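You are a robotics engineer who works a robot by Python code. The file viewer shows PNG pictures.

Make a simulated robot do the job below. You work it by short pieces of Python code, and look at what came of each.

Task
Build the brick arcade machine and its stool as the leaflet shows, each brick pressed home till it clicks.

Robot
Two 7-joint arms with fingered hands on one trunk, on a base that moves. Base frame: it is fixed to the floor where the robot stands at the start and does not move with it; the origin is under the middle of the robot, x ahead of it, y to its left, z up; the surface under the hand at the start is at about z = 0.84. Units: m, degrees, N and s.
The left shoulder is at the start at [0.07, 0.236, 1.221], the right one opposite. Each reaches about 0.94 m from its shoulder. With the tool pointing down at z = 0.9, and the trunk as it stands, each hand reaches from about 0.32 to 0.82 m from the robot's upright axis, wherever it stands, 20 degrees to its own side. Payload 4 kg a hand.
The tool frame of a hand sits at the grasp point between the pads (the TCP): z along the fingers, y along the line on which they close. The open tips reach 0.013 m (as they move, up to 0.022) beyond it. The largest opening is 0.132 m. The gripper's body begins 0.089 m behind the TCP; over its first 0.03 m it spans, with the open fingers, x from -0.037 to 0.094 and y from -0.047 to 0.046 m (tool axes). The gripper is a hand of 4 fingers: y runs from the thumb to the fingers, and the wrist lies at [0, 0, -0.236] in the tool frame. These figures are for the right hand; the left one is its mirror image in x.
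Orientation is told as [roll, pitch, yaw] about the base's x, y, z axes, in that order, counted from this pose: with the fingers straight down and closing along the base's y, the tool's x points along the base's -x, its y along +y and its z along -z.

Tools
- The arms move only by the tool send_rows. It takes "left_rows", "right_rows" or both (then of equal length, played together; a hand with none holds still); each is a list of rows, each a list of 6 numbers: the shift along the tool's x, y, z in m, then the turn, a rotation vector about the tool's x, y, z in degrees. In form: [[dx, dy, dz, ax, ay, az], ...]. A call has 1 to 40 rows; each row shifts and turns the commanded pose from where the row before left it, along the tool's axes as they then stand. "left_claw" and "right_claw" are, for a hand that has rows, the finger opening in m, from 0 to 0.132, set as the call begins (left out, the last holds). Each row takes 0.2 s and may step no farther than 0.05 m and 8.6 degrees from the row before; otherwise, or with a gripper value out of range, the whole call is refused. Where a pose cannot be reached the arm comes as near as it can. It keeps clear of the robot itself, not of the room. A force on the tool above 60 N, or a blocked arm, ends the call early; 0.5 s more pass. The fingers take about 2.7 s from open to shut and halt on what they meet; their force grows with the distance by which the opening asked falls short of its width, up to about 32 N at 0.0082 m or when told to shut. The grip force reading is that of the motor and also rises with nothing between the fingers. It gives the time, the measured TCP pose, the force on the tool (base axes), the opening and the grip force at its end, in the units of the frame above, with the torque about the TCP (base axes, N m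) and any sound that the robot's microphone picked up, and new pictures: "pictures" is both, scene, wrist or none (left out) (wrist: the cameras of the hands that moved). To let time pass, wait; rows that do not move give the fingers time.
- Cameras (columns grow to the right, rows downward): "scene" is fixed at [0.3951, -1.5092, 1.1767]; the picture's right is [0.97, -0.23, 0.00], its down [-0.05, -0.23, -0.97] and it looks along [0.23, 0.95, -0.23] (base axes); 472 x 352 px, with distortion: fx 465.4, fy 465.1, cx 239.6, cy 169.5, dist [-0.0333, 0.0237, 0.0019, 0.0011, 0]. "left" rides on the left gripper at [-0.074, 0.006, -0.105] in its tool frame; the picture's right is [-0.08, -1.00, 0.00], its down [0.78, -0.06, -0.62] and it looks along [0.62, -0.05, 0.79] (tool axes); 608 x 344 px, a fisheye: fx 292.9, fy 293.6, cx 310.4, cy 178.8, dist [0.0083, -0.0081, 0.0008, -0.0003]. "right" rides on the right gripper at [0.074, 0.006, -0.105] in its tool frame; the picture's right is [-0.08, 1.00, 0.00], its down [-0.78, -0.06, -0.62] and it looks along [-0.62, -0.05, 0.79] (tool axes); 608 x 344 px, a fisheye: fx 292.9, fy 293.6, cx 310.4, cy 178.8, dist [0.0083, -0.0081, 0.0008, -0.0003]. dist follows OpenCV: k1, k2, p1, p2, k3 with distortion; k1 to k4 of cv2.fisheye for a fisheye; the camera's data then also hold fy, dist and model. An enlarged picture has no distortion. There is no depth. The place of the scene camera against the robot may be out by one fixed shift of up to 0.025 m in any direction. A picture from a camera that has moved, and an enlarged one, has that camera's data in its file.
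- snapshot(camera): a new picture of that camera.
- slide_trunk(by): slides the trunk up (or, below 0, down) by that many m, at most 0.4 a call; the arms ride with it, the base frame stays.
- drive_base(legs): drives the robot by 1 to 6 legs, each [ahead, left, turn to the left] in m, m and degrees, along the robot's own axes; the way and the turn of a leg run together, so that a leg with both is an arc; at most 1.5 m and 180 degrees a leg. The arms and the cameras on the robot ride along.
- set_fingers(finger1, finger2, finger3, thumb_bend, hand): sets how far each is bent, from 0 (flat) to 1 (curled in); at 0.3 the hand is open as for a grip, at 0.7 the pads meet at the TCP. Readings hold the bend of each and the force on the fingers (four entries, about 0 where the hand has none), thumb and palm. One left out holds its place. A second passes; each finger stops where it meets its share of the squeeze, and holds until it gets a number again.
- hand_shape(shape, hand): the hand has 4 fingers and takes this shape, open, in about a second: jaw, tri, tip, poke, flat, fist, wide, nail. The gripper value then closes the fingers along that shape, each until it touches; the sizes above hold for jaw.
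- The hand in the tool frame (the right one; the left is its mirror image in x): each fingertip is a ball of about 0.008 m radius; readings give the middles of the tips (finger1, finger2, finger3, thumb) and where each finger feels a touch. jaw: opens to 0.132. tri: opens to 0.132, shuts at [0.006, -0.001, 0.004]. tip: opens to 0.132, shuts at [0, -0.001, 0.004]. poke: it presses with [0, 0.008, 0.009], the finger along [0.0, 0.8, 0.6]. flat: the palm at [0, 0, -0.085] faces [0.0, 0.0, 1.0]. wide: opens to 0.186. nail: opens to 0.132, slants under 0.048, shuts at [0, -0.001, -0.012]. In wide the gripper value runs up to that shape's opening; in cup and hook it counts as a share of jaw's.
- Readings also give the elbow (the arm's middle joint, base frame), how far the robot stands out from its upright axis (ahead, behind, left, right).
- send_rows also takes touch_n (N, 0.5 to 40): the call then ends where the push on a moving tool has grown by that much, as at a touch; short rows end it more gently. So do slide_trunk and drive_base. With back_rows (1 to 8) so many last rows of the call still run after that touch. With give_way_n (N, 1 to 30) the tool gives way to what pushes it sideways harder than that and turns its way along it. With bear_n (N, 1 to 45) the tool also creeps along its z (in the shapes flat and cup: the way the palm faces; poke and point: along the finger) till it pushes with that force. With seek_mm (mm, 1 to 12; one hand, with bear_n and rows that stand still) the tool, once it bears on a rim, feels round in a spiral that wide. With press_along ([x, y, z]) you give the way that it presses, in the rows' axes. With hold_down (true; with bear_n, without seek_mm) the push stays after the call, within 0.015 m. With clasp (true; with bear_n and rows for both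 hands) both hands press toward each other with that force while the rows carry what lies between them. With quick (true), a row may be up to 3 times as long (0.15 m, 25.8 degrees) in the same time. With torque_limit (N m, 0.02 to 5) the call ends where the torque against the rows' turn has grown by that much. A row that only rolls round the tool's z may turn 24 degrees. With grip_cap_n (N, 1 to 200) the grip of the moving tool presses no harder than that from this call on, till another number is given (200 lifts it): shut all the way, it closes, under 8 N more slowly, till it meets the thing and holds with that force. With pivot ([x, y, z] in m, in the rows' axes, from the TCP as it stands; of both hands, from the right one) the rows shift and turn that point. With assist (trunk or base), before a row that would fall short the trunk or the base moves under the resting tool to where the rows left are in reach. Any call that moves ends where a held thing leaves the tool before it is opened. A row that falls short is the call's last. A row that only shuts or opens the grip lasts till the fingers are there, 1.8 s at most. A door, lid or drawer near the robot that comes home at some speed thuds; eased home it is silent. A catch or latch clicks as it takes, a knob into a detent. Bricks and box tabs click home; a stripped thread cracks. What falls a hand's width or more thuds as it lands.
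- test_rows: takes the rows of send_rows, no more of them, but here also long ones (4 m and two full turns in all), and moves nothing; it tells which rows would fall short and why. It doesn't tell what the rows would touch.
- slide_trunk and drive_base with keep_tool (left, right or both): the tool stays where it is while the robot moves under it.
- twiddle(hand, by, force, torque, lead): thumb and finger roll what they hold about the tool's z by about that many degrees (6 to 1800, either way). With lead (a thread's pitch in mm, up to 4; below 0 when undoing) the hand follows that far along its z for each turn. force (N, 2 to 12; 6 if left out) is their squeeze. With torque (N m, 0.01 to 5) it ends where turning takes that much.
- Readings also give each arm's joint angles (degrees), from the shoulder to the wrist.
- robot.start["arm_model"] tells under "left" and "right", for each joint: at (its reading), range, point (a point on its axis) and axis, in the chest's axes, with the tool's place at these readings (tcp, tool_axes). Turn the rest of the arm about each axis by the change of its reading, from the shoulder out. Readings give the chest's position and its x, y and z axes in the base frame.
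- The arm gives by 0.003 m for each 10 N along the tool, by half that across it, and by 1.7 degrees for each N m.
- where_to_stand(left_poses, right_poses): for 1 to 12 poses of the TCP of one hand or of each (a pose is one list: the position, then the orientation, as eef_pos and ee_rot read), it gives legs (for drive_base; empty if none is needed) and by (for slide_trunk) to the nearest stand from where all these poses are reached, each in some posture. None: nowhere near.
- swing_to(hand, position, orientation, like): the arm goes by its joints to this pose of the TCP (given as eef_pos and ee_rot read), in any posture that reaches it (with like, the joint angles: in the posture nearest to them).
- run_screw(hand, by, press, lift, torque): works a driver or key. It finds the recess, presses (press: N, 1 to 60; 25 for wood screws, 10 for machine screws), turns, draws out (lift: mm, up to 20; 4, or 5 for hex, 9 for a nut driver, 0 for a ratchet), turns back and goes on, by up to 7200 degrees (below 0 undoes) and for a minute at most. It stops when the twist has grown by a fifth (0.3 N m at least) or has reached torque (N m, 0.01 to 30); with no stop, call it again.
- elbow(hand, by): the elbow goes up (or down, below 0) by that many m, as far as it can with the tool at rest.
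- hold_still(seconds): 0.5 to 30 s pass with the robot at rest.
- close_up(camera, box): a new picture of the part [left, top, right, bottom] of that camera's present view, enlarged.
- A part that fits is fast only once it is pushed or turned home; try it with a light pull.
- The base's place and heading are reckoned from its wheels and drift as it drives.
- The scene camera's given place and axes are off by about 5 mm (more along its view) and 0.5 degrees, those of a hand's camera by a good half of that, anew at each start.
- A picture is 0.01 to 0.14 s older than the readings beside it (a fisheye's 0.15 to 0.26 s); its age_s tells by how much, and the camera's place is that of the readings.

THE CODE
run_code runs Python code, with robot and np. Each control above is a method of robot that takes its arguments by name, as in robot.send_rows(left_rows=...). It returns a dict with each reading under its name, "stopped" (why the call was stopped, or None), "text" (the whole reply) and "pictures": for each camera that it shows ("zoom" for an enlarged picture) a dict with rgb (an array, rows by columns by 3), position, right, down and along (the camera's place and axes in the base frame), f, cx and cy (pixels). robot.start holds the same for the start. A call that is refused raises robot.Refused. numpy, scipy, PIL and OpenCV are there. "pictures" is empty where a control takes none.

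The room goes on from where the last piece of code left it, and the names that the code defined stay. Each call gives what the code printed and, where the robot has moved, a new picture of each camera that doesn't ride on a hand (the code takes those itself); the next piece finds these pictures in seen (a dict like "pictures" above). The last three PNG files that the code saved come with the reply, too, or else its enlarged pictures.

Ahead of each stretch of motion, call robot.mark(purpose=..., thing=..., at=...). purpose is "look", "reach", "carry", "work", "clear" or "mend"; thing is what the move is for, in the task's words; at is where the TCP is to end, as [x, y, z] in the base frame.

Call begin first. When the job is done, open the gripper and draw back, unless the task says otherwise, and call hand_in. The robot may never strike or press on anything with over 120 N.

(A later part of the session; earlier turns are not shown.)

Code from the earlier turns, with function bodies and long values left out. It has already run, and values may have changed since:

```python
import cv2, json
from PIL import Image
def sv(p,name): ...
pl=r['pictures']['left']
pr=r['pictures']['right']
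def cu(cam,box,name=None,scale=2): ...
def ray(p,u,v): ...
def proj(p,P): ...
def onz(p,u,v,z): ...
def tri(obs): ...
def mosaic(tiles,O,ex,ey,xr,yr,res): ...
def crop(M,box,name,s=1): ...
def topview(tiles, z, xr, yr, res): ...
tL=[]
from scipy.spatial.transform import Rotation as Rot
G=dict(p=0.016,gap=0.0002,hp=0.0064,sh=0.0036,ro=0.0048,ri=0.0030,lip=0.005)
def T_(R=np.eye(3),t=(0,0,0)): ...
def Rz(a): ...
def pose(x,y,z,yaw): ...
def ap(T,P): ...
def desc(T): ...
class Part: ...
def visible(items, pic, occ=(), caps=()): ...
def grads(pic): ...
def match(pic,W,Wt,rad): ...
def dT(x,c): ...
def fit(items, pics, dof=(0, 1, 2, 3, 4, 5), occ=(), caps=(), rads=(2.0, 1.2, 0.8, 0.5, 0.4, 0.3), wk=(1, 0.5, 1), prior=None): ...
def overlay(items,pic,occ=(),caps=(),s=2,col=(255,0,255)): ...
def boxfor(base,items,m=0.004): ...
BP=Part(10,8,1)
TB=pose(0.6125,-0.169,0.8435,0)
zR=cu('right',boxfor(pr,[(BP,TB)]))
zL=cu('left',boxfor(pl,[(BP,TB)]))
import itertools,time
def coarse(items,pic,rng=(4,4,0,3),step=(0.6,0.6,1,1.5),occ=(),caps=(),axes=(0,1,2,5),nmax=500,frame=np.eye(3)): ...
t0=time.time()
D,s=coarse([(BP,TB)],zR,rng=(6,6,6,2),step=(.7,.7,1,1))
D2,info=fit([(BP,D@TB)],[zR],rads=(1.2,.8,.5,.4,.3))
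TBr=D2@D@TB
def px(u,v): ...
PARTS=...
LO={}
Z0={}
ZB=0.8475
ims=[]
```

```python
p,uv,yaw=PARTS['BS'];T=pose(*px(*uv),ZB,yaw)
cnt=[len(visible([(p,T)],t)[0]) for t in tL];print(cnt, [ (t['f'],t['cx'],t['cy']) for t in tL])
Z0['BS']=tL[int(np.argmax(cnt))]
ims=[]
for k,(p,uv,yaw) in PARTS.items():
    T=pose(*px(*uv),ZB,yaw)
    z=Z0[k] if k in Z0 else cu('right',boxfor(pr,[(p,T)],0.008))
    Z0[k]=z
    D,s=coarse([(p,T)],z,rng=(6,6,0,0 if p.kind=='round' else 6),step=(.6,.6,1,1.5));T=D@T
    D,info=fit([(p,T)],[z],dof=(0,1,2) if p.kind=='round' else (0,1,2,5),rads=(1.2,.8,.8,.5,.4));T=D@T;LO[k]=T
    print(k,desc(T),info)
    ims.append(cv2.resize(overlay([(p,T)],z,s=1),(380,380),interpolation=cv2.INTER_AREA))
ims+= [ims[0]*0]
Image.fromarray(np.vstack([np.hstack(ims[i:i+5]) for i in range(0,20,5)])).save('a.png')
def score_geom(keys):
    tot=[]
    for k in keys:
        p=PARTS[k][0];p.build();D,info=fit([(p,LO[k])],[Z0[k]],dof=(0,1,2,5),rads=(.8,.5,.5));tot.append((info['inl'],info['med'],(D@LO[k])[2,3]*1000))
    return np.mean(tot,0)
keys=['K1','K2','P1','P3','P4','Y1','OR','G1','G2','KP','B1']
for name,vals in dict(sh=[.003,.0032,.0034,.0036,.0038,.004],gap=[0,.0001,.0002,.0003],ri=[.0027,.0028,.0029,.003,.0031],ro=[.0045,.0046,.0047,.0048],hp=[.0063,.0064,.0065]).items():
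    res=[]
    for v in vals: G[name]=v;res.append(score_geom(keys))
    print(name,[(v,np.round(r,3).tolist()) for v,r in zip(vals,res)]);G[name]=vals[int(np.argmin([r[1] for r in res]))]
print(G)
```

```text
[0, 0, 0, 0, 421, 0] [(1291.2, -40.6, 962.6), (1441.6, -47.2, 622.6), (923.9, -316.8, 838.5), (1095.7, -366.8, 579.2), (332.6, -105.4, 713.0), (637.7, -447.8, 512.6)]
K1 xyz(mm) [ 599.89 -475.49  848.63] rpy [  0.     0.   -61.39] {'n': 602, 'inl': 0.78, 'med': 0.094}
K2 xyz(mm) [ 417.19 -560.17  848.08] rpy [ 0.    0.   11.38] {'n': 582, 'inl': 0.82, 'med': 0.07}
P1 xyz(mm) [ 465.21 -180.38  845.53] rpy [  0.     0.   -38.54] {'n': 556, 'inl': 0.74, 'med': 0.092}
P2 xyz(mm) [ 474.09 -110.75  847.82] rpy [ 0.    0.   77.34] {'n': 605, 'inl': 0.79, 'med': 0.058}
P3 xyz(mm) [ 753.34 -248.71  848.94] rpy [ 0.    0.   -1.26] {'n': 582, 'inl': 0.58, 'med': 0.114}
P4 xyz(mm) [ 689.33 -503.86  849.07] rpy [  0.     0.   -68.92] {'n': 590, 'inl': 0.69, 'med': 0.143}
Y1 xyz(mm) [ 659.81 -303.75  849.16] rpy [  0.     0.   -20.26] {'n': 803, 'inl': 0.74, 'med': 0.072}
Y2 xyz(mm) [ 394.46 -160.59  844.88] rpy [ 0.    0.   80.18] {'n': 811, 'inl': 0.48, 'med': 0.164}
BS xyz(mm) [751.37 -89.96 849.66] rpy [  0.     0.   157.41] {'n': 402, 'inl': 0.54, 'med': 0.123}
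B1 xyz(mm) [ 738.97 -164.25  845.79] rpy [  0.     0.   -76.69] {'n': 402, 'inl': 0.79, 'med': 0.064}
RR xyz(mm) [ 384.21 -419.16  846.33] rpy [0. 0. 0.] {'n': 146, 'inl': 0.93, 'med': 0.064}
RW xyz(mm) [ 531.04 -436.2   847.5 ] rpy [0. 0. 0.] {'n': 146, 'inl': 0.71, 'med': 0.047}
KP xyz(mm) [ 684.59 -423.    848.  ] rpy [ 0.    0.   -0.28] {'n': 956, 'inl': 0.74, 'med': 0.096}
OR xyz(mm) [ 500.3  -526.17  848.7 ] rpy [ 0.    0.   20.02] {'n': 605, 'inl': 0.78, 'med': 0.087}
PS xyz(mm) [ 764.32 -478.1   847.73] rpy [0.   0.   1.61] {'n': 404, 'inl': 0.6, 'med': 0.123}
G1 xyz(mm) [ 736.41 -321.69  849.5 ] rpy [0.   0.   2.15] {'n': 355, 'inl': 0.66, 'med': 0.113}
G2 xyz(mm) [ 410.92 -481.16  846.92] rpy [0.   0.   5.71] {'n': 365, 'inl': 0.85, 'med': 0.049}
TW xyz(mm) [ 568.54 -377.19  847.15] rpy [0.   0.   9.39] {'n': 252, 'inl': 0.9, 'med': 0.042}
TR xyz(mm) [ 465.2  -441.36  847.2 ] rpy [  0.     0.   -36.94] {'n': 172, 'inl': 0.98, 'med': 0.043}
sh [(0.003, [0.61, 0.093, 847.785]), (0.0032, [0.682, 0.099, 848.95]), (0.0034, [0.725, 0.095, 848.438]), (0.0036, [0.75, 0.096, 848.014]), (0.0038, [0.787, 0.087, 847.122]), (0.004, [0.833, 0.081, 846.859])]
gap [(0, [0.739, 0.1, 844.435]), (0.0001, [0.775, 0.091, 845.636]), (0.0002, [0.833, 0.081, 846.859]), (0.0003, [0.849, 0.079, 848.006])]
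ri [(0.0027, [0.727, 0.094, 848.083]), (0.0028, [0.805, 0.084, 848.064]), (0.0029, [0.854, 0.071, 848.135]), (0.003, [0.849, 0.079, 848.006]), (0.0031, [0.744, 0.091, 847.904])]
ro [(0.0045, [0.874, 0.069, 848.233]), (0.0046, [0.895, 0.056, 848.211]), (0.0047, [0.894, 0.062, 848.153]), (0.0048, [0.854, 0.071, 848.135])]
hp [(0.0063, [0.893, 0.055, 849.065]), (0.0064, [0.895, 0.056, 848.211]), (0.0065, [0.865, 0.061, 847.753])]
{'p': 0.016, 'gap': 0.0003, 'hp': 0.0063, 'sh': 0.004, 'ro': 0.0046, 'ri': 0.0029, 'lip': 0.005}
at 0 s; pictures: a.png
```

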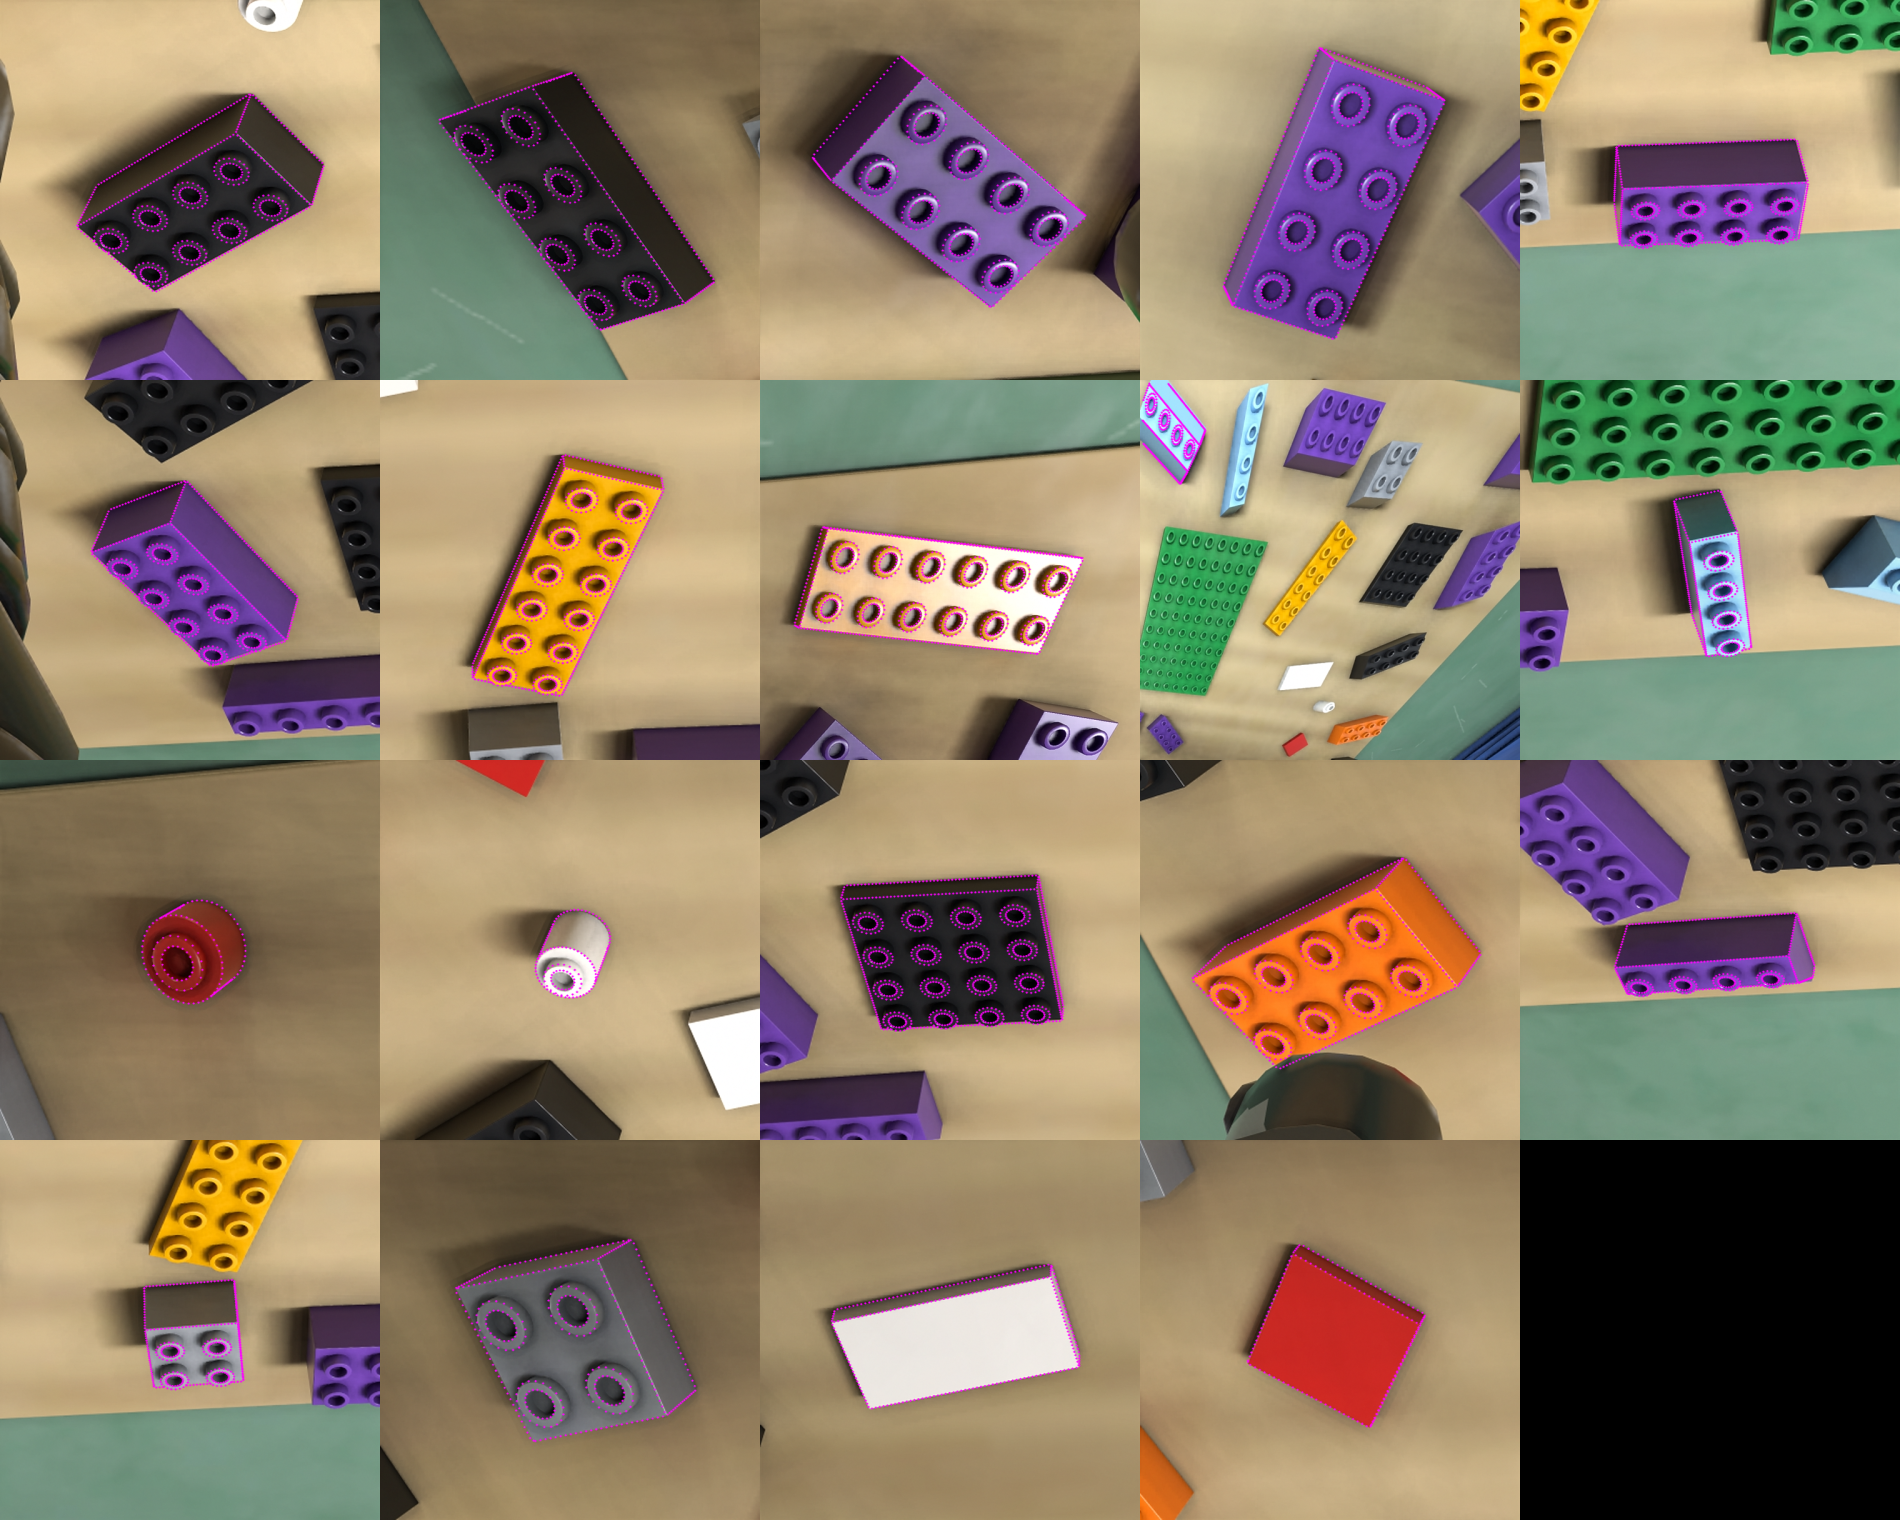

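```python
G['hp']=0.0064
for name,vals in dict(sh=[.0039,.0041,.0043,.0045,.0047],gap=[.0001,.0002,.0003,.0004],ri=[.0028,.00285,.0029,.00295],ro=[.00455,.0046,.00465,.0047]).items():
    res=[]
    for v in vals: G[name]=v;res.append(score_geom(keys))
    print(name,[(v,np.round(r,3).tolist()) for v,r in zip(vals,res)]);G[name]=vals[int(np.argmax([r[0]-r[1] for r in res]))]
print(G)
for k,(p,_,_) in PARTS.items():
    p.build();D,info=fit([(p,LO[k])],[Z0[k]],dof=(0,1,2) if p.kind=='round' else (0,1,2,5),rads=(1.2,.8,.8,.5,.4));LO[k]=D@LO[k];print(k,desc(LO[k]),info)
BP.build()
D,info=fit([(BP,TBr)],[zR],rads=(1.2,.8,.5,.4,.3));TBr=D@TBr;print(desc(TBr),info)
poses=[[0.765,-0.478,0.86,0,0,0],[0.752,-0.09,0.86,0,0,-20],[0.394,-0.16,0.86,0,0,0],[0.385,-0.42,0.86,0,0,0],[0.645,-0.166,1.0,0,0,0],[0.765,-0.478,0.96,0,0,0]]
print(robot.where_to_stand(right_poses=poses)['text'])
z=cu('left',[220,110,380,240],'a.png',1.5)
```

```text
sh [(0.0039, [0.889, 0.058, 848.402]), (0.0041, [0.892, 0.056, 848.129]), (0.0043, [0.878, 0.061, 848.08]), (0.0045, [0.779, 0.078, 847.714]), (0.0047, [0.635, 0.102, 847.855])]
gap [(0.0001, [0.838, 0.08, 846.157]), (0.0002, [0.88, 0.065, 847.105]), (0.0003, [0.892, 0.056, 848.129]), (0.0004, [0.893, 0.06, 849.137])]
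ri [(0.0028, [0.863, 0.071, 848.001]), (0.00285, [0.886, 0.062, 848.119]), (0.0029, [0.892, 0.056, 848.129]), (0.00295, [0.895, 0.058, 848.057])]
ro [(0.00455, [0.887, 0.064, 848.07]), (0.0046, [0.895, 0.058, 848.057]), (0.00465, [0.894, 0.058, 848.035]), (0.0047, [0.886, 0.062, 848.012])]
{'p': 0.016, 'gap': 0.0003, 'hp': 0.0064, 'sh': 0.0041, 'ro': 0.0046, 'ri': 0.00295, 'lip': 0.005}
K1 xyz(mm) [ 599.9  -475.47  848.24] rpy [  0.    0.  -61.5] {'n': 596, 'inl': 0.9, 'med': 0.052}
K2 xyz(mm) [ 416.95 -559.4   848.65] rpy [ 0.    0.   11.37] {'n': 573, 'inl': 0.89, 'med': 0.047}
P1 xyz(mm) [ 464.65 -180.96  846.83] rpy [  0.    0.  -38.5] {'n': 555, 'inl': 0.87, 'med': 0.068}
P2 xyz(mm) [ 474.38 -110.4   849.09] rpy [ 0.    0.   77.35] {'n': 602, 'inl': 0.95, 'med': 0.037}
P3 xyz(mm) [ 755.64 -248.46  846.83] rpy [ 0.    0.   -1.25] {'n': 577, 'inl': 0.83, 'med': 0.062}
P4 xyz(mm) [ 689.93 -504.25  848.16] rpy [  0.    0.  -68.9] {'n': 579, 'inl': 0.88, 'med': 0.059}
Y1 xyz(mm) [ 660.52 -303.7   847.93] rpy [  0.     0.   -20.24] {'n': 801, 'inl': 0.9, 'med': 0.044}
Y2 xyz(mm) [ 394.2  -161.05  845.98] rpy [ 0.    0.   80.21] {'n': 811, 'inl': 0.77, 'med': 0.079}
BS xyz(mm) [750.8  -89.71 850.69] rpy [  0.     0.   157.41] {'n': 399, 'inl': 0.57, 'med': 0.13}
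B1 xyz(mm) [ 734.91 -165.71  848.43] rpy [  0.     0.   -76.66] {'n': 395, 'inl': 0.93, 'med': 0.057}
RR xyz(mm) [ 383.62 -417.8   850.3 ] rpy [0. 0. 0.] {'n': 146, 'inl': 0.92, 'med': 0.044}
RW xyz(mm) [ 528.99 -434.92  850.95] rpy [0. 0. 0.] {'n': 147, 'inl': 0.86, 'med': 0.053}
KP xyz(mm) [ 683.54 -422.78  848.57] rpy [ 0.    0.   -0.26] {'n': 945, 'inl': 0.92, 'med': 0.065}
OR xyz(mm) [ 500.16 -525.99  848.51] rpy [ 0.  0. 20.] {'n': 597, 'inl': 0.91, 'med': 0.043}
PS xyz(mm) [ 763.21 -477.71  848.47] rpy [0.   0.   1.55] {'n': 399, 'inl': 0.83, 'med': 0.077}
G1 xyz(mm) [ 738.66 -321.68  847.35] rpy [0.   0.   2.54] {'n': 353, 'inl': 0.85, 'med': 0.071}
G2 xyz(mm) [ 410.39 -479.77  849.02] rpy [0.  0.  5.7] {'n': 365, 'inl': 0.96, 'med': 0.044}
TW xyz(mm) [ 567.56 -376.93  848.57] rpy [0.  0.  9.4] {'n': 249, 'inl': 0.93, 'med': 0.042}
TR xyz(mm) [ 464.39 -440.56  849.32] rpy [  0.     0.   -36.94] {'n': 172, 'inl': 0.97, 'med': 0.041}
xyz(mm) [ 609.75 -165.86  847.25] rpy [-0.23 -0.05 -0.55] {'n': 2286, 'inl': 0.76, 'med': 0.048}
legs: [[0.075, -0.075, 0.0], [0.0, 0.0, 30.0]]
by: 0.1
at 0 s; pictures: scene, a.png
```

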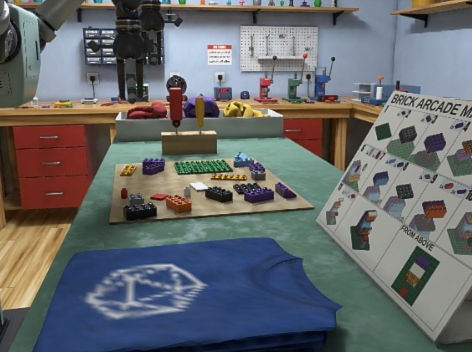

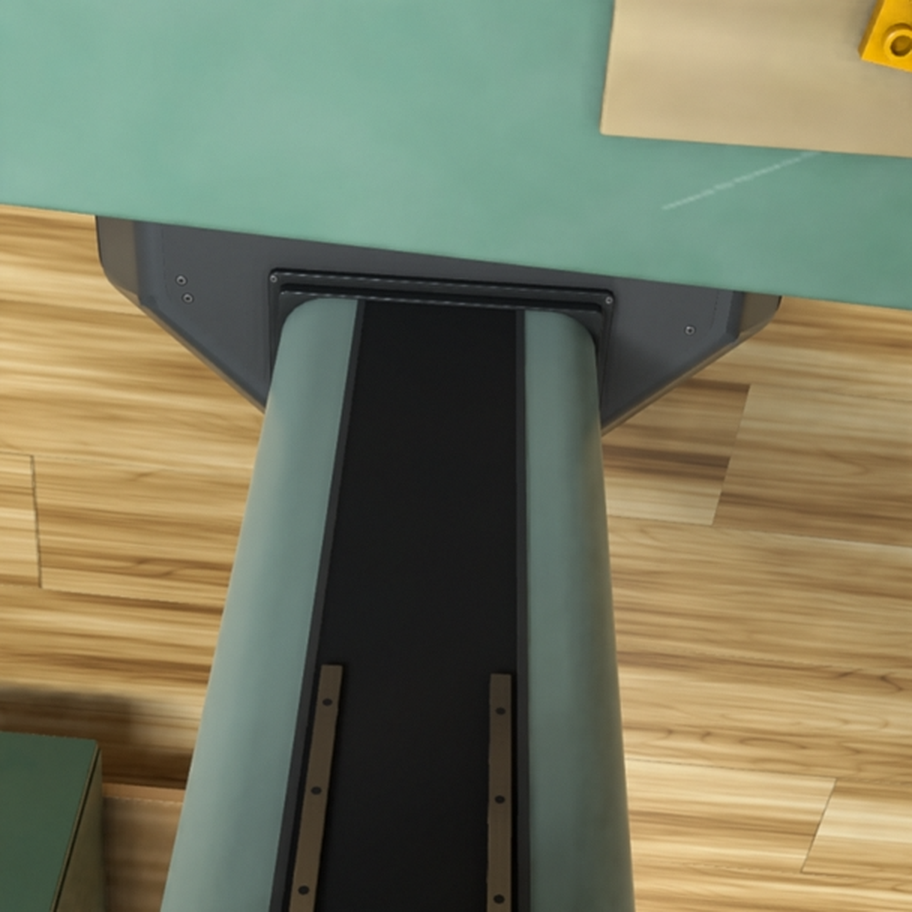

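```python
AM=robot.start['arm_model']
def fk(side,q):
    m=AM[side];T=np.eye(4);pts=[];axs=[]
    for i in range(7):
        a=np.array(m['axis'][i]);a=a/np.linalg.norm(a);p=np.array(m['point'][i])
        pts.append(ap(T,p));axs.append(T[:3,:3]@a)
        R=Rot.from_rotvec(a*np.radians(q[i]-m['at'][i])).as_matrix();T=T@T_(R,p-R@p)
    return T@T_(np.array(m['tool_axes']).T,m['tcp']),np.array(pts),np.array(axs)
R0=np.diag([-1.,1,-1])
def toolR(rpy): return Rot.from_euler('xyz',rpy,degrees=True).as_matrix()@R0
def ik(side,Tt,q0,it=60):
    rg=np.array(AM[side]['range']);mid=rg.mean(1);hw=(rg[:,1]-rg[:,0])/2;q=np.array(q0,float)
    for _ in range(it):
        T,p,a=fk(side,q);e=np.r_[Tt[:3,3]-T[:3,3],0.3*Rot.from_matrix(Tt[:3,:3]@T[:3,:3].T).as_rotvec()]
        J=np.r_[np.cross(a,T[:3,3]-p).T,0.3*a.T];Ji=J.T@np.linalg.inv(J@J.T+1e-4*np.eye(6))
        u=(q-mid)/hw;dq=Ji@e+(np.eye(7)-Ji@J)@(-0.15*u**5*(1 if _<it-8 else 0))
        dq=np.degrees(dq);dq*=min(1,15/abs(dq).max());q=np.clip(q+dq,rg[:,0],rg[:,1])
    return q,np.linalg.norm(e),np.min(np.minimum(q-rg[:,0],rg[:,1]-q)[:6])
pts=dict(PS=(.763,-.478,.86),PSh=(.763,-.478,.93),BS=(.751,-.09,.86),Y2=(.394,-.161,.86),Y2h=(.394,-.161,.95),P2=(.474,-.11,.87),RR=(.384,-.418,.87),RRh=(.384,-.418,.95),K2=(.417,-.56,.87),B0=(.642,-.166,.87),Bh=(.642,-.166,1.02))
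for st in [(0.11,-0.04,0,0),(0.11,-0.04,0,-.06),(0.11,-0.04,0,.05),(0.1,-0.1,0,0),(0.05,-0.1,15,0),(0.0,-0.14,30,0),(0.0,-0.2,30,0)]:
    C=pose(st[0]+.0027,st[1],1.2193+st[3],st[2]);out=[]
    for k,p in pts.items():
        q,e,m=ik('right',np.linalg.inv(C)@T_(toolR([0,0,0]),p),AM['right']['at'],40)
        out.append(f"{k}:{'ok' if e<.002 else 'X'} m{m:.0f} j7={q[6]:.0f}")
    print(st,out)
print(onz(pl,[85,240,330,600],[122,130,139,172],0.842))
z=cu('scene',[0,230,120,352],'a.png',2)
```

```text
(0.11, -0.04, 0, 0) ['PS:X m0 j7=41', 'PSh:X m0 j7=33', 'BS:X m0 j7=71', 'Y2:X m0 j7=114', 'Y2h:X m0 j7=118', 'P2:X m0 j7=105', 'RR:ok m0 j7=52', 'RRh:X m0 j7=54', 'K2:ok m22 j7=24', 'B0:X m0 j7=75', 'Bh:X m0 j7=72']
(0.11, -0.04, 0, -0.06) ['PS:X m0 j7=33', 'PSh:X m0 j7=29', 'BS:X m0 j7=68', 'Y2:X m0 j7=117', 'Y2h:X m0 j7=118', 'P2:X m0 j7=107', 'RR:X m0 j7=54', 'RRh:X m0 j7=55', 'K2:ok m20 j7=25', 'B0:X m0 j7=74', 'Bh:X m0 j7=69']
(0.11, -0.04, 0, 0.05) ['PS:X m0 j7=47', 'PSh:X m0 j7=39', 'BS:X m0 j7=73', 'Y2:X m0 j7=111', 'Y2h:X m0 j7=116', 'P2:X m0 j7=104', 'RR:ok m4 j7=48', 'RRh:X m0 j7=53', 'K2:ok m26 j7=22', 'B0:X m0 j7=76', 'Bh:X m0 j7=73']
(0.1, -0.1, 0, 0) ['PS:X m0 j7=44', 'PSh:X m0 j7=35', 'BS:X m0 j7=75', 'Y2:X m0 j7=120', 'Y2h:X m0 j7=123', 'P2:X m0 j7=109', 'RR:X m0 j7=68', 'RRh:X m0 j7=70', 'K2:ok m15 j7=35', 'B0:X m0 j7=79', 'Bh:X m0 j7=75']
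(0.05, -0.1, 15, 0) ['PS:ok m0 j7=47', 'PSh:ok m6 j7=41', 'BS:X m0 j7=73', 'Y2:X m0 j7=119', 'Y2h:X m0 j7=123', 'P2:X m0 j7=108', 'RR:X m0 j7=61', 'RRh:X m0 j7=64', 'K2:ok m17 j7=31', 'B0:X m0 j7=79', 'Bh:X m0 j7=76']
(0.0, -0.14, 30, 0) ['PS:ok m7 j7=47', 'PSh:ok m17 j7=41', 'BS:X m0 j7=76', 'Y2:ok m3 j7=120', 'Y2h:X m0 j7=123', 'P2:ok m2 j7=110', 'RR:X m0 j7=61', 'RRh:X m0 j7=64', 'K2:ok m17 j7=32', 'B0:ok m6 j7=83', 'Bh:ok m5 j7=79']
(0.0, -0.2, 30, 0) ['PS:ok m7 j7=52', 'PSh:ok m16 j7=47', 'BS:X m0 j7=80', 'Y2:X m0 j7=124', 'Y2h:ok m1 j7=128', 'P2:X m0 j7=112', 'RR:X m0 j7=78', 'RRh:X m0 j7=80', 'K2:ok m10 j7=43', 'B0:X m0 j7=86', 'Bh:X m0 j7=82']
[[ 0.3366  0.4161  0.842 ]
 [ 0.3238  0.09    0.842 ]
 [ 0.3168 -0.0606  0.842 ]
 [ 0.3156 -0.8224  0.842 ]]
at 0 s; pictures: a.png
```

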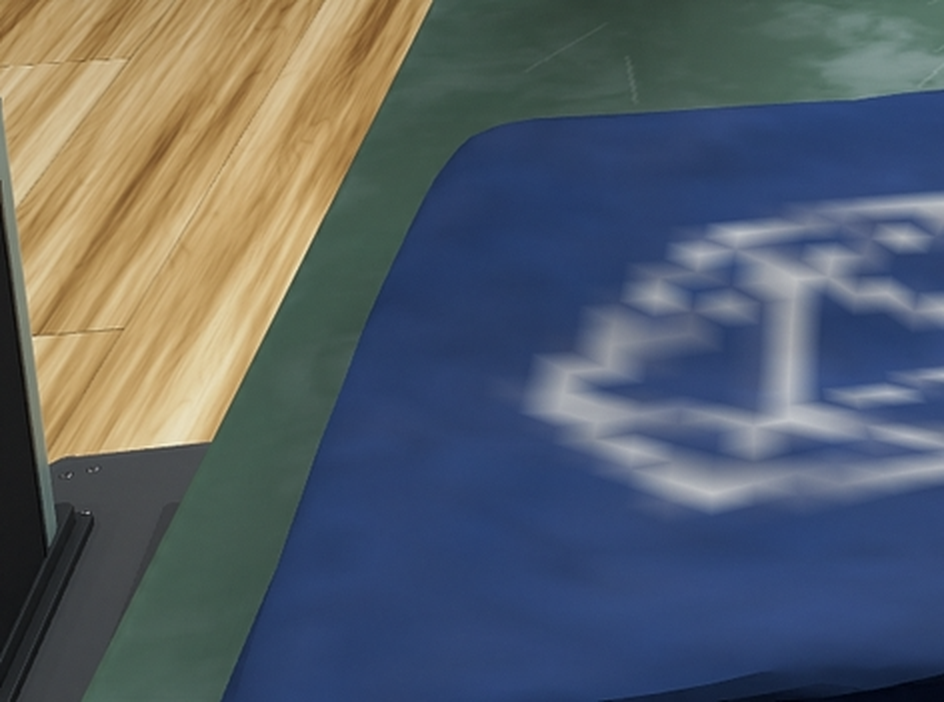

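```python
def sub2(a1,a2,p,q):
    # angles t1,t2 with R(a1,t1)R(a2,t2)p=q
    d=a1@a2;al=(d*(a2@p)-a1@q)/(d*d-1);be=(d*(a1@q)-a2@p)/(d*d-1);cr=np.cross(a1,a2)
    g2=(p@p-al*al-be*be-2*al*be*d)/(cr@cr)
    if g2<0: return []
    out=[]
    for g in(np.sqrt(g2),-np.sqrt(g2)):
        c=al*a1+be*a2+g*cr;out.append((sub1(a1,c,q),sub1(a2,p,c)))
    return out
def sub1(a,p,q):
    p=p-a*(a@p);q=q-a*(a@q);return np.arctan2(a@np.cross(p,q),p@q)
def RA(a,t):
    K=np.array([[0,-a[2],a[1]],[a[2],0,-a[0]],[-a[1],a[0],0]]);return np.eye(3)+np.sin(t)*K+(1-np.cos(t))*K@K
def three(a,b,c,R):
    out=[];v=np.cross(c,b)
    for t1,t2 in sub2(a,b,c,R@c):
        out.append((t1,t2,sub1(c,v,RA(b,-t2)@RA(a,-t1)@R@v)))
    return out
def iks(side,Tt,n=36):
    m=AM[side];ax=[np.array(a)/np.linalg.norm(a) for a in m['axis']];S=np.array(m['point'][1]);E=np.array(m['point'][3]);W=np.array(m['point'][5])
    Tt0=T_(np.array(m['tool_axes']).T,m['tcp']);Dm=Tt@np.linalg.inv(Tt0);Wt=ap(Dm,W);L=np.linalg.norm(Wt-S)
    ts=np.radians(np.linspace(2,144,143)-m['at'][3]);Ls=[np.linalg.norm(E+RA(ax[3],t)@(W-E)-S) for t in ts[::2]]
    if L>Ls[0] or L<Ls[-1]: return []
    t4=np.interp(-L,-np.array(Ls),ts[::2]);W1=E+RA(ax[3],t4)@(W-E)-S;u=(Wt-S)/L;w=W1/np.linalg.norm(W1)
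    cr=np.cross(w,u);Rb=RA(cr/np.linalg.norm(cr),np.arccos(np.clip(w@u,-1,1)));rg=np.array(m['range']);out=[]
    for ph in np.arange(n)*2*np.pi/n:
        Rs=RA(u,ph)@Rb;Rw=(Rs@RA(ax[3],t4)).T@Dm[:3,:3]
        for s in three(*ax[:3],Rs):
            for wv in three(*ax[4:],Rw):
                q=(np.degrees([*s,t4,*wv])+m['at']+180)%360-180;mg=np.minimum(q-rg[:,0],rg[:,1]-q)
                if mg.min()>0: out.append((mg.min(),q,S+Rs@(E-S)))
    return sorted(out,key=lambda o:-o[0])
for st in [(0,0,0,0),(0.11,-0.04,0,0),(0.11,-0.04,0,-.08),(0.11,-0.04,0,.08),(0.05,-0.1,15,0),(0.0,-0.14,30,0)]:
    C=pose(st[0]+.0027,st[1],1.2193+st[3],st[2]);out=[]
    for k,p in pts.items():
        s=iks('right',np.linalg.inv(C)@T_(toolR([0,0,0]),p))
        a=[o for o in s if o[1][1]<90];b=[o for o in s if o[1][1]>=90]
        out.append(f"{k}:{a[0][0] if a else -1:.0f}/{b[0][0] if b else -1:.0f}")
        if k in('B0','Y2') and a: out.append(str(np.round(a[0][1]).tolist()))
    print(st,*out)
```

```text
(0, 0, 0, 0) PS:-1/-1 PSh:-1/-1 BS:-1/-1 Y2:16/-1 [112.0, 31.0, -127.0, 128.0, -59.0, 0.0, 91.0] Y2h:12/5 P2:24/-1 RR:6/22 RRh:4/19 K2:23/27 B0:19/-1 [104.0, 14.0, -128.0, 67.0, -62.0, 25.0, 55.0] Bh:15/-1
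(0.11, -0.04, 0, 0) PS:19/-1 PSh:17/-1 BS:20/-1 Y2:-1/-1 Y2h:-1/-1 P2:16/-1 RR:0/0 RRh:-1/-1 K2:19/23 B0:22/-1 [107.0, 22.0, -123.0, 97.0, -62.0, 13.0, 74.0] Bh:19/-1
(0.11, -0.04, 0, -0.08) PS:17/-1 PSh:17/2 BS:19/-1 Y2:-1/-1 Y2h:-1/-1 P2:13/-1 RR:-1/-1 RRh:-1/-1 K2:20/20 B0:21/-1 [118.0, 22.0, -124.0, 100.0, -63.0, 22.0, 76.0] Bh:15/-1
(0.11, -0.04, 0, 0.08) PS:24/-1 PSh:20/-1 BS:20/-1 Y2:8/-1 [92.0, 23.0, -124.0, 136.0, -64.0, -21.0, 107.0] Y2h:-1/-1 P2:23/-1 RR:8/8 RRh:0/0 K2:17/30 B0:23/-1 [95.0, 21.0, -121.0, 91.0, -61.0, 5.0, 70.0] Bh:21/-1
(0.05, -0.1, 15, 0) PS:21/-1 PSh:21/3 BS:17/-1 Y2:3/-1 [110.0, 28.0, -125.0, 141.0, -61.0, -7.0, 120.0] Y2h:-1/-1 P2:20/-1 RR:-1/-1 RRh:-1/-1 K2:18/18 B0:20/-1 [107.0, 32.0, -125.0, 95.0, -64.0, 13.0, 76.0] Bh:15/3
(0.0, -0.14, 30, 0) PS:23/-1 PSh:22/11 BS:14/-1 Y2:3/2 [116.0, 40.0, -133.0, 141.0, -59.0, -6.0, 121.0] Y2h:-1/-1 P2:16/1 RR:-1/-1 RRh:-1/-1 K2:18/18 B0:18/2 [110.0, 47.0, -129.0, 94.0, -65.0, 12.0, 75.0] Bh:10/11
at 0 s; pictures: none, as the robot has not moved
```

```python
pts=dict(PS=(.763,-.478,.86),PSh=(.763,-.478,.92),BS=(.751,-.09,.86),BSh=(.751,-.09,.93),Y2=(.394,-.161,.86),Y2h=(.394,-.161,.92),RR=(.384,-.418,.87),RRh=(.384,-.418,.92),K2h=(.417,-.56,.92),B0=(.642,-.166,.87),Bh=(.642,-.166,1.01))
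res=[];t0=time.time()
for dx,dy,h,dz in itertools.product([0.06,0.08,0.10],[0,-0.04],[0,8],[0,0.05,0.1]):
    C=pose(dx+.0027,dy,1.2193+dz,h);ms=[]
    for k,p in pts.items():
        s=[o for o in iks('right',np.linalg.inv(C)@T_(toolR([0,0,0]),p),24) if o[1][1]<90 and o[1][2]<0]
        ms.append(s[0][0] if s else -1)
        if ms[-1]<0: break
    res.append((min(ms),(dx,dy,h,dz),np.round(ms).tolist()))
for r in sorted(res,key=lambda r:-r[0])[:12]: print(r)
print(time.time()-t0)
```

```text
(-1, (0.06, 0, 0, 0), [-1])
(-1, (0.06, 0, 0, 0.05), [-1])
(-1, (0.06, 0, 0, 0.1), [-1])
(-1, (0.06, 0, 8, 0), [-1])
(-1, (0.06, 0, 8, 0.05), [-1])
(-1, (0.06, 0, 8, 0.1), [-1])
(-1, (0.06, -0.04, 0, 0), [-1])
(-1, (0.06, -0.04, 0, 0.05), [-1])
(-1, (0.06, -0.04, 0, 0.1), [-1])
(-1, (0.06, -0.04, 8, 0), [10.0, 7.0, 17.0, 14.0, 2.0, -1.0])
(-1, (0.06, -0.04, 8, 0.05), [16.0, 9.0, 19.0, 16.0, 7.0, 1.0, -1.0])
(-1, (0.06, -0.04, 8, 0.1), [-1])
7.599686145782471
at 0 s; pictures: none, as the robot has not moved
```

```python
res=[];t0=time.time()
pts2={k:pts[k] for k in ['RRh','PSh','Y2h','PS','BS','RR','Y2','BSh','K2h','Bh']}
for dx,dy,h,dz in itertools.product([0.06,0.08,0.10,0.12,0.14],[0.06,0.03,0,-0.03],[0],[0,0.05,0.1,0.15]):
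    C=pose(dx+.0027,dy,1.2193+dz,h);ms=[]
    for k,p in pts2.items():
        s=[o for o in iks('right',np.linalg.inv(C)@T_(toolR([0,0,0]),p),36) if o[1][1]<90 and o[1][2]<0]
        ms.append(s[0][0] if s else -1)
        if sum(m<0 for m in ms)>1: break
    res.append((np.sort(ms)[:2].sum(),(dx,dy,h,dz),np.round(ms).tolist()))
print(list(pts2))
for r in sorted(res,key=lambda r:-r[0])[:12]: print(r)
print(time.time()-t0)
s=iks('right',np.linalg.inv(pose(.1,0,1.30,0))@T_(toolR([0,0,0]),pts['RR']),72)
for o in s[:12]: print(round(o[0]),np.round(o[1]),o[2])
```

```text
['RRh', 'PSh', 'Y2h', 'PS', 'BS', 'RR', 'Y2', 'BSh', 'K2h', 'Bh']
(np.int64(-2), (0.06, 0.06, 0, 0), [-1, -1])
(np.int64(-2), (0.06, 0.06, 0, 0.05), [-1, -1])
(np.int64(-2), (0.06, 0.06, 0, 0.1), [-1, -1])
(np.int64(-2), (0.06, 0.06, 0, 0.15), [-1, -1])
(np.int64(-2), (0.06, 0.03, 0, 0), [-1, -1])
(np.int64(-2), (0.06, 0.03, 0, 0.05), [-1, -1])
(np.int64(-2), (0.06, 0.03, 0, 0.1), [-1, -1])
(np.float64(-2.0), (0.06, 0.03, 0, 0.15), [16.0, -1.0, 14.0, -1.0])
(np.int64(-2), (0.06, 0, 0, 0), [-1, -1])
(np.int64(-2), (0.06, 0, 0, 0.05), [-1, -1])
(np.int64(-2), (0.06, 0, 0, 0.1), [-1, -1])
(np.float64(-2.0), (0.06, 0, 0, 0.15), [16.0, -1.0, 15.0, -1.0])
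12.15912127494812
14 [-39. 107.   1. 130. -50. -13.  41.] [ 0.1554 -0.5657  0.0611]
14 [-35. 103.  -0. 130. -55. -13.  40.] [ 0.1364 -0.5725  0.0463]
14 [-29.  99.  -4. 130. -59. -14.  38.] [ 0.1179 -0.5775  0.0304]
14 [-13.  95. -17. 130. -63. -15.  36.] [ 0.0999 -0.5808  0.0133]
14 [ 52.  92. -80. 130. -67. -16.  34.] [ 0.0827 -0.5822 -0.0046]
14 [-51. 128.  -1. 130. -29. -12.  51.] [ 0.2515 -0.5073  0.1133]
14 [-49. 124.  -0. 130. -34. -11.  49.] [ 0.2326 -0.5219  0.106 ]
14 [-47. 120.   0. 130. -38. -12.  47.] [ 0.2134 -0.5351  0.0971]
14 [-45. 116.   1. 130. -42. -12.  45.] [ 0.194  -0.5469  0.0865]
14 [-42. 111.   1. 130. -46. -12.  43.] [ 0.1747 -0.5571  0.0745]
14 [-52. 132.  -3. 130. -25. -12.  53.] [ 0.2699 -0.4913  0.1188]
10 [-54. 137.  -4. 130. -21. -12.  55.] [ 0.2877 -0.4743  0.1226]
at 0 s; pictures: none, as the robot has not moved
```

```python
res=[];t0=time.time()
for dx,dy,h,dz in itertools.product([0.08,0.10,0.12],[0.03,0,-0.03],[0],[0,0.05,0.1]):
    C=pose(dx+.0027,dy,1.2193+dz,h);ms=[]
    for k,p in pts2.items():
        s=[o for o in iks('right',np.linalg.inv(C)@T_(toolR([0,0,0]),p),48) if o[1][0]>20 and o[1][2]<-30]
        ms.append(s[0][0] if s else -1)
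        if sum(m<0 for m in ms)>1: break
    res.append((min(ms)+0.01*sum(ms),(dx,dy,h,dz),np.round(ms).tolist()))
print(list(pts2))
for r in sorted(res,key=lambda r:-r[0])[:12]: print(r)
print(time.time()-t0)
s=iks('right',np.linalg.inv(pose(.1,0,1.27,0))@T_(toolR([0,0,0]),pts['RRh']),72)
for o in s[:30]: print(round(o[0]),np.round(o[1]),o[2])
```

```text
['RRh', 'PSh', 'Y2h', 'PS', 'BS', 'RR', 'Y2', 'BSh', 'K2h', 'Bh']
(np.float64(0.4908695240920915), (0.12, 0, 0, 0.1), [8.0, 18.0, -1.0, 20.0, 22.0, 12.0, 7.0, 21.0, 20.0, 22.0])
(np.float64(0.37661046172432133), (0.12, -0.03, 0, 0.1), [4.0, 17.0, 1.0, 21.0, 21.0, -1.0, 9.0, 21.0, 21.0, 22.0])
(np.float64(0.2900430681186146), (0.1, -0.03, 0, 0.1), [6.0, 17.0, 4.0, -1.0, 18.0, 13.0, 12.0, 18.0, 20.0, 21.0])
(np.float64(0.2893141193487969), (0.12, 0, 0, 0.05), [3.0, 13.0, -1.0, 19.0, 22.0, 8.0, 1.0, 21.0, 23.0, 21.0])
(np.float64(0.1633722209587749), (0.1, -0.03, 0, 0.05), [3.0, 13.0, -1.0, 17.0, 18.0, 6.0, 5.0, 18.0, 17.0, 20.0])
(np.float64(-0.2993503485658475), (0.12, 0.03, 0, 0.05), [7.0, 15.0, -1.0, 17.0, 22.0, 12.0, -1.0])
(np.float64(-0.4464516959765482), (0.12, 0.03, 0, 0), [4.0, 10.0, -1.0, 15.0, 21.0, 7.0, -1.0])
(np.float64(-0.4998808059836648), (0.1, 0, 0, 0), [3.0, 11.0, -1.0, 13.0, 19.0, 6.0, -1.0])
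(np.float64(-0.524649524570786), (0.12, 0, 0, 0), [0.0, 11.0, -1.0, 14.0, 21.0, 3.0, -1.0])
(np.float64(-0.5361046914932652), (0.1, 0, 0, 0.1), [10.0, 15.0, 3.0, -1.0, 20.0, -1.0])
(np.float64(-0.6933400700794112), (0.08, -0.03, 0, 0.05), [2.0, 12.0, 3.0, -1.0, 16.0, -1.0])
(np.float64(-0.7562610377469872), (0.12, 0.03, 0, 0.1), [12.0, 15.0, -1.0, -1.0])
12.707119464874268
6 [-11. 114. -16. 138. -54.  -2.  46.] [ 0.1221 -0.5536  0.1285]
6 [ -5. 111. -19. 138. -59.  -3.  44.] [ 0.1053 -0.5625  0.1109]
6 [  3. 107. -25. 138. -63.  -3.  43.] [ 0.0893 -0.5697  0.092 ]
6 [ 15. 104. -34. 138. -68.  -4.  41.] [ 0.074  -0.5752  0.0718]
6 [ 32. 101. -48. 138. -72.  -5.  39.] [ 0.0597 -0.579   0.0506]
6 [ 56. 100. -69. 138. -77.  -6.  38.] [ 0.0464 -0.581   0.0285]
6 [102. -14. 140. 138.  47. -23.  71.] [ 0.4057 -0.1676  0.0468]
6 [-33. 138. -11. 138. -26.  -3.  56.] [ 0.2299 -0.4699  0.1988]
6 [-30. 134. -11. 138. -31.  -2.  54.] [ 0.2118 -0.4869  0.1917]
6 [-27. 130. -11. 138. -35.  -2.  53.] [ 0.1935 -0.5029  0.1827]
6 [-24. 126. -11. 138. -40.  -2.  51.] [ 0.1753 -0.5177  0.1718]
6 [-20. 122. -12. 138. -45.  -2.  49.] [ 0.1572 -0.5311  0.159 ]
6 [-16. 118. -13. 138. -49.  -2.  48.] [ 0.1395 -0.5431  0.1446]
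6 [ 98. -17. 137. 138.  51. -25.  71.] [ 0.4051 -0.1544  0.0246]
5 [-36. 142. -12. 138. -22.  -3.  58.] [ 0.2478 -0.4519  0.2038]
4 [ 94. -19. 133. 138.  56. -27.  71.] [ 0.403  -0.1426  0.0016]
4 [105. -12. 143. 138.  42. -22.  71.] [ 0.4046 -0.1821  0.0682]
2 [ 81. 100. -91. 138. -82.  -7.  37.] [ 0.0342 -0.5811  0.0057]
2 [ 89. -21. 130. 138.  61. -28.  71.] [ 0.3993 -0.1324 -0.0219]
1 [109.  -9. 146. 138.  37. -20.  71.] [ 0.402  -0.1979  0.0885]
1 [-38. 146. -13. 138. -17.  -4.  59.] [ 0.2653 -0.433   0.2067]
0 [ 85. -23. 126. 138.  66. -30.  70.] [ 0.394  -0.1238 -0.0457]
at 0 s; pictures: none, as the robot has not moved
```

```python
from scipy.spatial.transform import Slerp
ST=dict(robot.start)
def upd(r):
    for k,v in r.items():
        if k not in('pictures',): ST[k]=v
    return r
def cur(side='right'): return T_(toolR(ST[side+'_ee_rot']),ST[side+'_eef_pos'])
def TT(x,y,z,yaw): return T_(toolR([0,0,yaw]),(x,y,z))
def rel(A,B):
    D=np.linalg.inv(A)@B;return [*map(float,D[:3,3]),*map(float,np.degrees(Rot.from_matrix(D[:3,:3]).as_rotvec()))]
def path(T0,wps,v=0.04,w=7.5,blend=0.03,n=None,turn=None):
    Ts=[T0]+list(wps);P=[T[:3,3] for T in Ts];pts_=[P[0]]
    for i in range(1,len(P)-1):
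        a=P[i-1]-P[i];b=P[i+1]-P[i];la=np.linalg.norm(a);lb=np.linalg.norm(b);r=min(blend,la*.5,lb*.5)
        if r<1e-4: pts_.append(P[i]);continue
        A_=P[i]+a/la*r;B_=P[i]+b/lb*r
        pts_+=[(1-t)**2*A_+2*t*(1-t)*P[i]+t*t*B_ for t in np.linspace(0,1,9)]
    pts_=np.array(pts_+[P[-1]]);s=np.r_[0,np.cumsum(np.linalg.norm(np.diff(pts_,axis=0),axis=1)+1e-9)]
    sw=np.r_[0,np.cumsum(np.linalg.norm(np.diff(P,axis=0),axis=1)+1e-6)];sw/=sw[-1]
    sl=Slerp(sw,Rot.from_matrix([T[:3,:3] for T in Ts]))
    U=np.linspace(0,1,400);X=np.stack([np.interp(U*s[-1],s,pts_[:,k]) for k in range(3)],1);Rs=sl(U)
    c=np.maximum(np.linalg.norm(np.diff(X,axis=0),axis=1)/v,np.degrees((Rs[:-1].inv()*Rs[1:]).magnitude())/w);c=np.r_[0,np.cumsum(c+1e-9)]
    N=n or int(np.ceil(c[-1]+(1.0 if c[-1]>1 else 0.01)))
    sp=np.ones(N)
    if N>=3: sp[0]=0.55;sp[-1]=0.45
    u=np.interp(np.cumsum(sp)/sp.sum()*c[-1],c,U);u[-1]=1
    seq=[T0]+[T_(sl(x).as_matrix(),[np.interp(x*s[-1],s,pts_[:,k]) for k in range(3)]) for x in u]
    return [rel(a,b) for a,b in zip(seq[:-1],seq[1:])]
def brief(r,side='right'):
    print('t',r.get('time'),'stop',r.get('stopped'),'|',r[side+'_eef_pos'],r[side+'_ee_rot'],'F',r[side+'_ft_force'],'M',r[side+'_torque'],'w',r[side+'_gripper_width'],'g',r[side+'_grip_force'])
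    known=('left_','right_','time','trunk','robot x','stands','chest','at ','pictures')
    for l in r['text'].split('\n'):
        if l.strip() and not l.startswith(known): print('   >',l)
def go(wps,claw=None,side='right',v=0.04,w=7.5,blend=0.03,n=None,**kw):
    rows=path(cur(side),wps,v,w,blend,n)
    a={side+'_rows':rows}
    if claw is not None: a[side+'_claw']=float(claw)
    r=upd(robot.send_rows(**a,**kw));brief(r,side);return r
def test(wps,side='right',**kw):
    rows=path(cur(side),wps,**kw);print(len(rows),robot.test_rows(**{side+'_rows':rows})['text'])
test([TT(0.38,0.25,1.16,40),TT(0.18,0.50,1.08,90)],'left')
test([TT(0.417,-0.56,0.93,11),TT(0.417,-0.56,0.87,11),TT(0.417,-0.56,0.93,11),TT(0.634,-0.15,0.93,0),TT(0.634,-0.15,0.87,0)])
for k,p,y in(('K2',(.417,-.56,.93),11),('K1',(.6,-.475,.93),28),('B0',(.634,-.15,.88),0)):
    s=iks('right',np.linalg.inv(pose(.0027,0,1.2193,0))@TT(*p,y),72)
    for o in [o for o in s if o[1][0]>20 and o[1][2]<-30][:4]: print(k,round(o[0]),np.round(o[1]),o[2])
```

```text
17 left hand would fall short: row 10, 11, 12, 13, 14, 15, 16, 17 (row 10: joint 1, 5 at its end (1 is at the shoulder); short by 0.02 m and 3.0 degrees; another posture of the arm reaches the last pose; with assist the robot looks for a place from which the rows are in reach)
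left fingertips at the last pose, as now bent (base frame): [[0.105, 0.523, 1.072], [0.105, 0.5, 1.072], [0.105, 0.477, 1.072], [0.255, 0.5, 1.073]]
23 right hand would fall short: row 19, 20, 21, 22, 23 (row 19: joint 1, 2 at its end (1 is at the shoulder); short by 0.02 m and 1.0 degrees; another posture of the arm reaches the last pose; with assist the robot looks for a place from which the rows are in reach)
right fingertips at the last pose, as now bent (base frame): [[0.611, -0.075, 0.865], [0.634, -0.075, 0.865], [0.657, -0.075, 0.865], [0.634, -0.224, 0.866]]
K1 11 [ 115.   46. -136.   68.  -70.   26.   -8.] [ 0.3088 -0.4689  0.0883]
K1 10 [ 112.   48. -130.   68.  -74.   22.  -10.] [ 0.3039 -0.4773  0.078 ]
K1 6 [ 110.   50. -124.   68.  -78.   18.  -12.] [ 0.2993 -0.4849  0.0669]
K1 6 [ 116.   44. -141.   68.  -66.   29.   -6.] [ 0.3139 -0.4596  0.0978]
B0 19 [ 104.   15. -124.   70.  -65.   23.   56.] [ 0.4026 -0.3002  0.0655]
B0 18 [ 106.   13. -129.   70.  -61.   26.   58.] [ 0.4027 -0.2891  0.0749]
B0 15 [ 102.   17. -119.   70.  -69.   19.   53.] [ 0.4022 -0.3105  0.0551]
B0 14 [ 107.   11. -133.   70.  -57.   29.   61.] [ 0.4025 -0.2772  0.0833]
at 0 s; pictures: scene
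```

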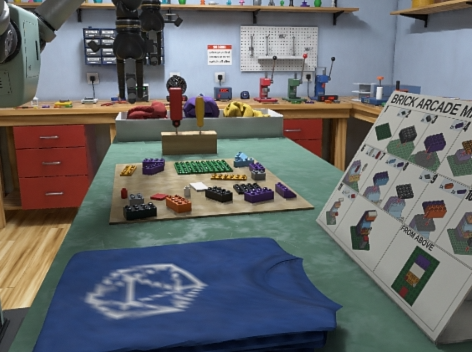

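```python
def margN(rel_xyz,n=36):
    s=[o for o in iks('right',TT(0.0664+rel_xyz[0],-0.2339+rel_xyz[1],rel_xyz[2],0),n) if o[1][0]>20 and o[1][2]<-30]
    return s[0] if s else None
xs=np.arange(0.15,0.67,0.05);ys=np.arange(0.45,-0.36,-0.1)
for dz in (-0.30,-0.36,-0.45):
    print('dz',dz,'   y:',np.round(ys,2))
    for x in xs[::-1]:
        print('%.2f'%x,' '.join('%4d'%(m[0] if m else -1) for m in (margN((x,y,dz)) for y in ys)))
```

```text
dz -0.3    y: [ 0.45  0.35  0.25  0.15  0.05 -0.05 -0.15 -0.25 -0.35]
0.65   -1   -1   -1   -1   11    9   -1   -1   -1
0.60   -1   -1    8   16   16   15   10    7   -1
0.55   -1    1   15   18   15   13   12   11    7
0.50   -1    8   18   19   18   16   13    9    8
0.45   -1   12   21   22   20   14    9    7    6
0.40    0   14   24   24   18   13   10    6    1
0.35    1   15   25   22   17   14    3   -1   -1
0.30    2   14   24   13    7    7   -1   -1    5
0.25    1   12   17    4   -1   -1   -1   13   16
0.20   -1   10   10   -1   -1   -1   -1   10   26
0.15   -1    8    4   -1   -1   -1   -1    4   22
dz -0.36    y: [ 0.45  0.35  0.25  0.15  0.05 -0.05 -0.15 -0.25 -0.35]
0.65   -1   -1   -1   -1    9   10   -1   -1   -1
0.60   -1   -1    5   17   18   17   14   12   -1
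0.55   -1   -1   14   19   17   16   17   14    9
0.50   -1    8   19   20   20   18   16   12   11
0.45   -1   12   22   22   21   17   14   15   11
0.40    0   13   23   24   19   15   13   10   10
0.35    1   14   24   24   18   16    9    4    4
0.30    2   13   24   16   10   10    8   -1    2
0.25    0   11   20    8    1    1    1    8   12
0.20   -1    8   13    0   -1   -1    0   13   22
0.15   -1    6    8   -1   -1   -1   -1    8   25
dz -0.45    y: [ 0.45  0.35  0.25  0.15  0.05 -0.05 -0.15 -0.25 -0.35]
0.65   -1   -1   -1   -1   -1   -1   -1   -1   -1
0.60   -1   -1   -1   16   19   18   18   -1   -1
0.55   -1   -1   14   22   21   22   21   21   -1
0.50   -1    6   19   21   21   21   19   22   19
0.45   -1    9   22   23   24   24   22   19   20
0.40   -1   12   23   24   22   19   18   22   19
0.35    1   13   24   24   20   19   20   18   20
0.30    0   12   23   23   19   19   19   20   16
0.25    2   10   22   17   11   11   16   -1   18
0.20    0    8   19   10    4    4   10   22   28
0.15   -1    4   15    5   -1   -1    5   17   34
at 0 s; pictures: none, as the robot has not moved
```

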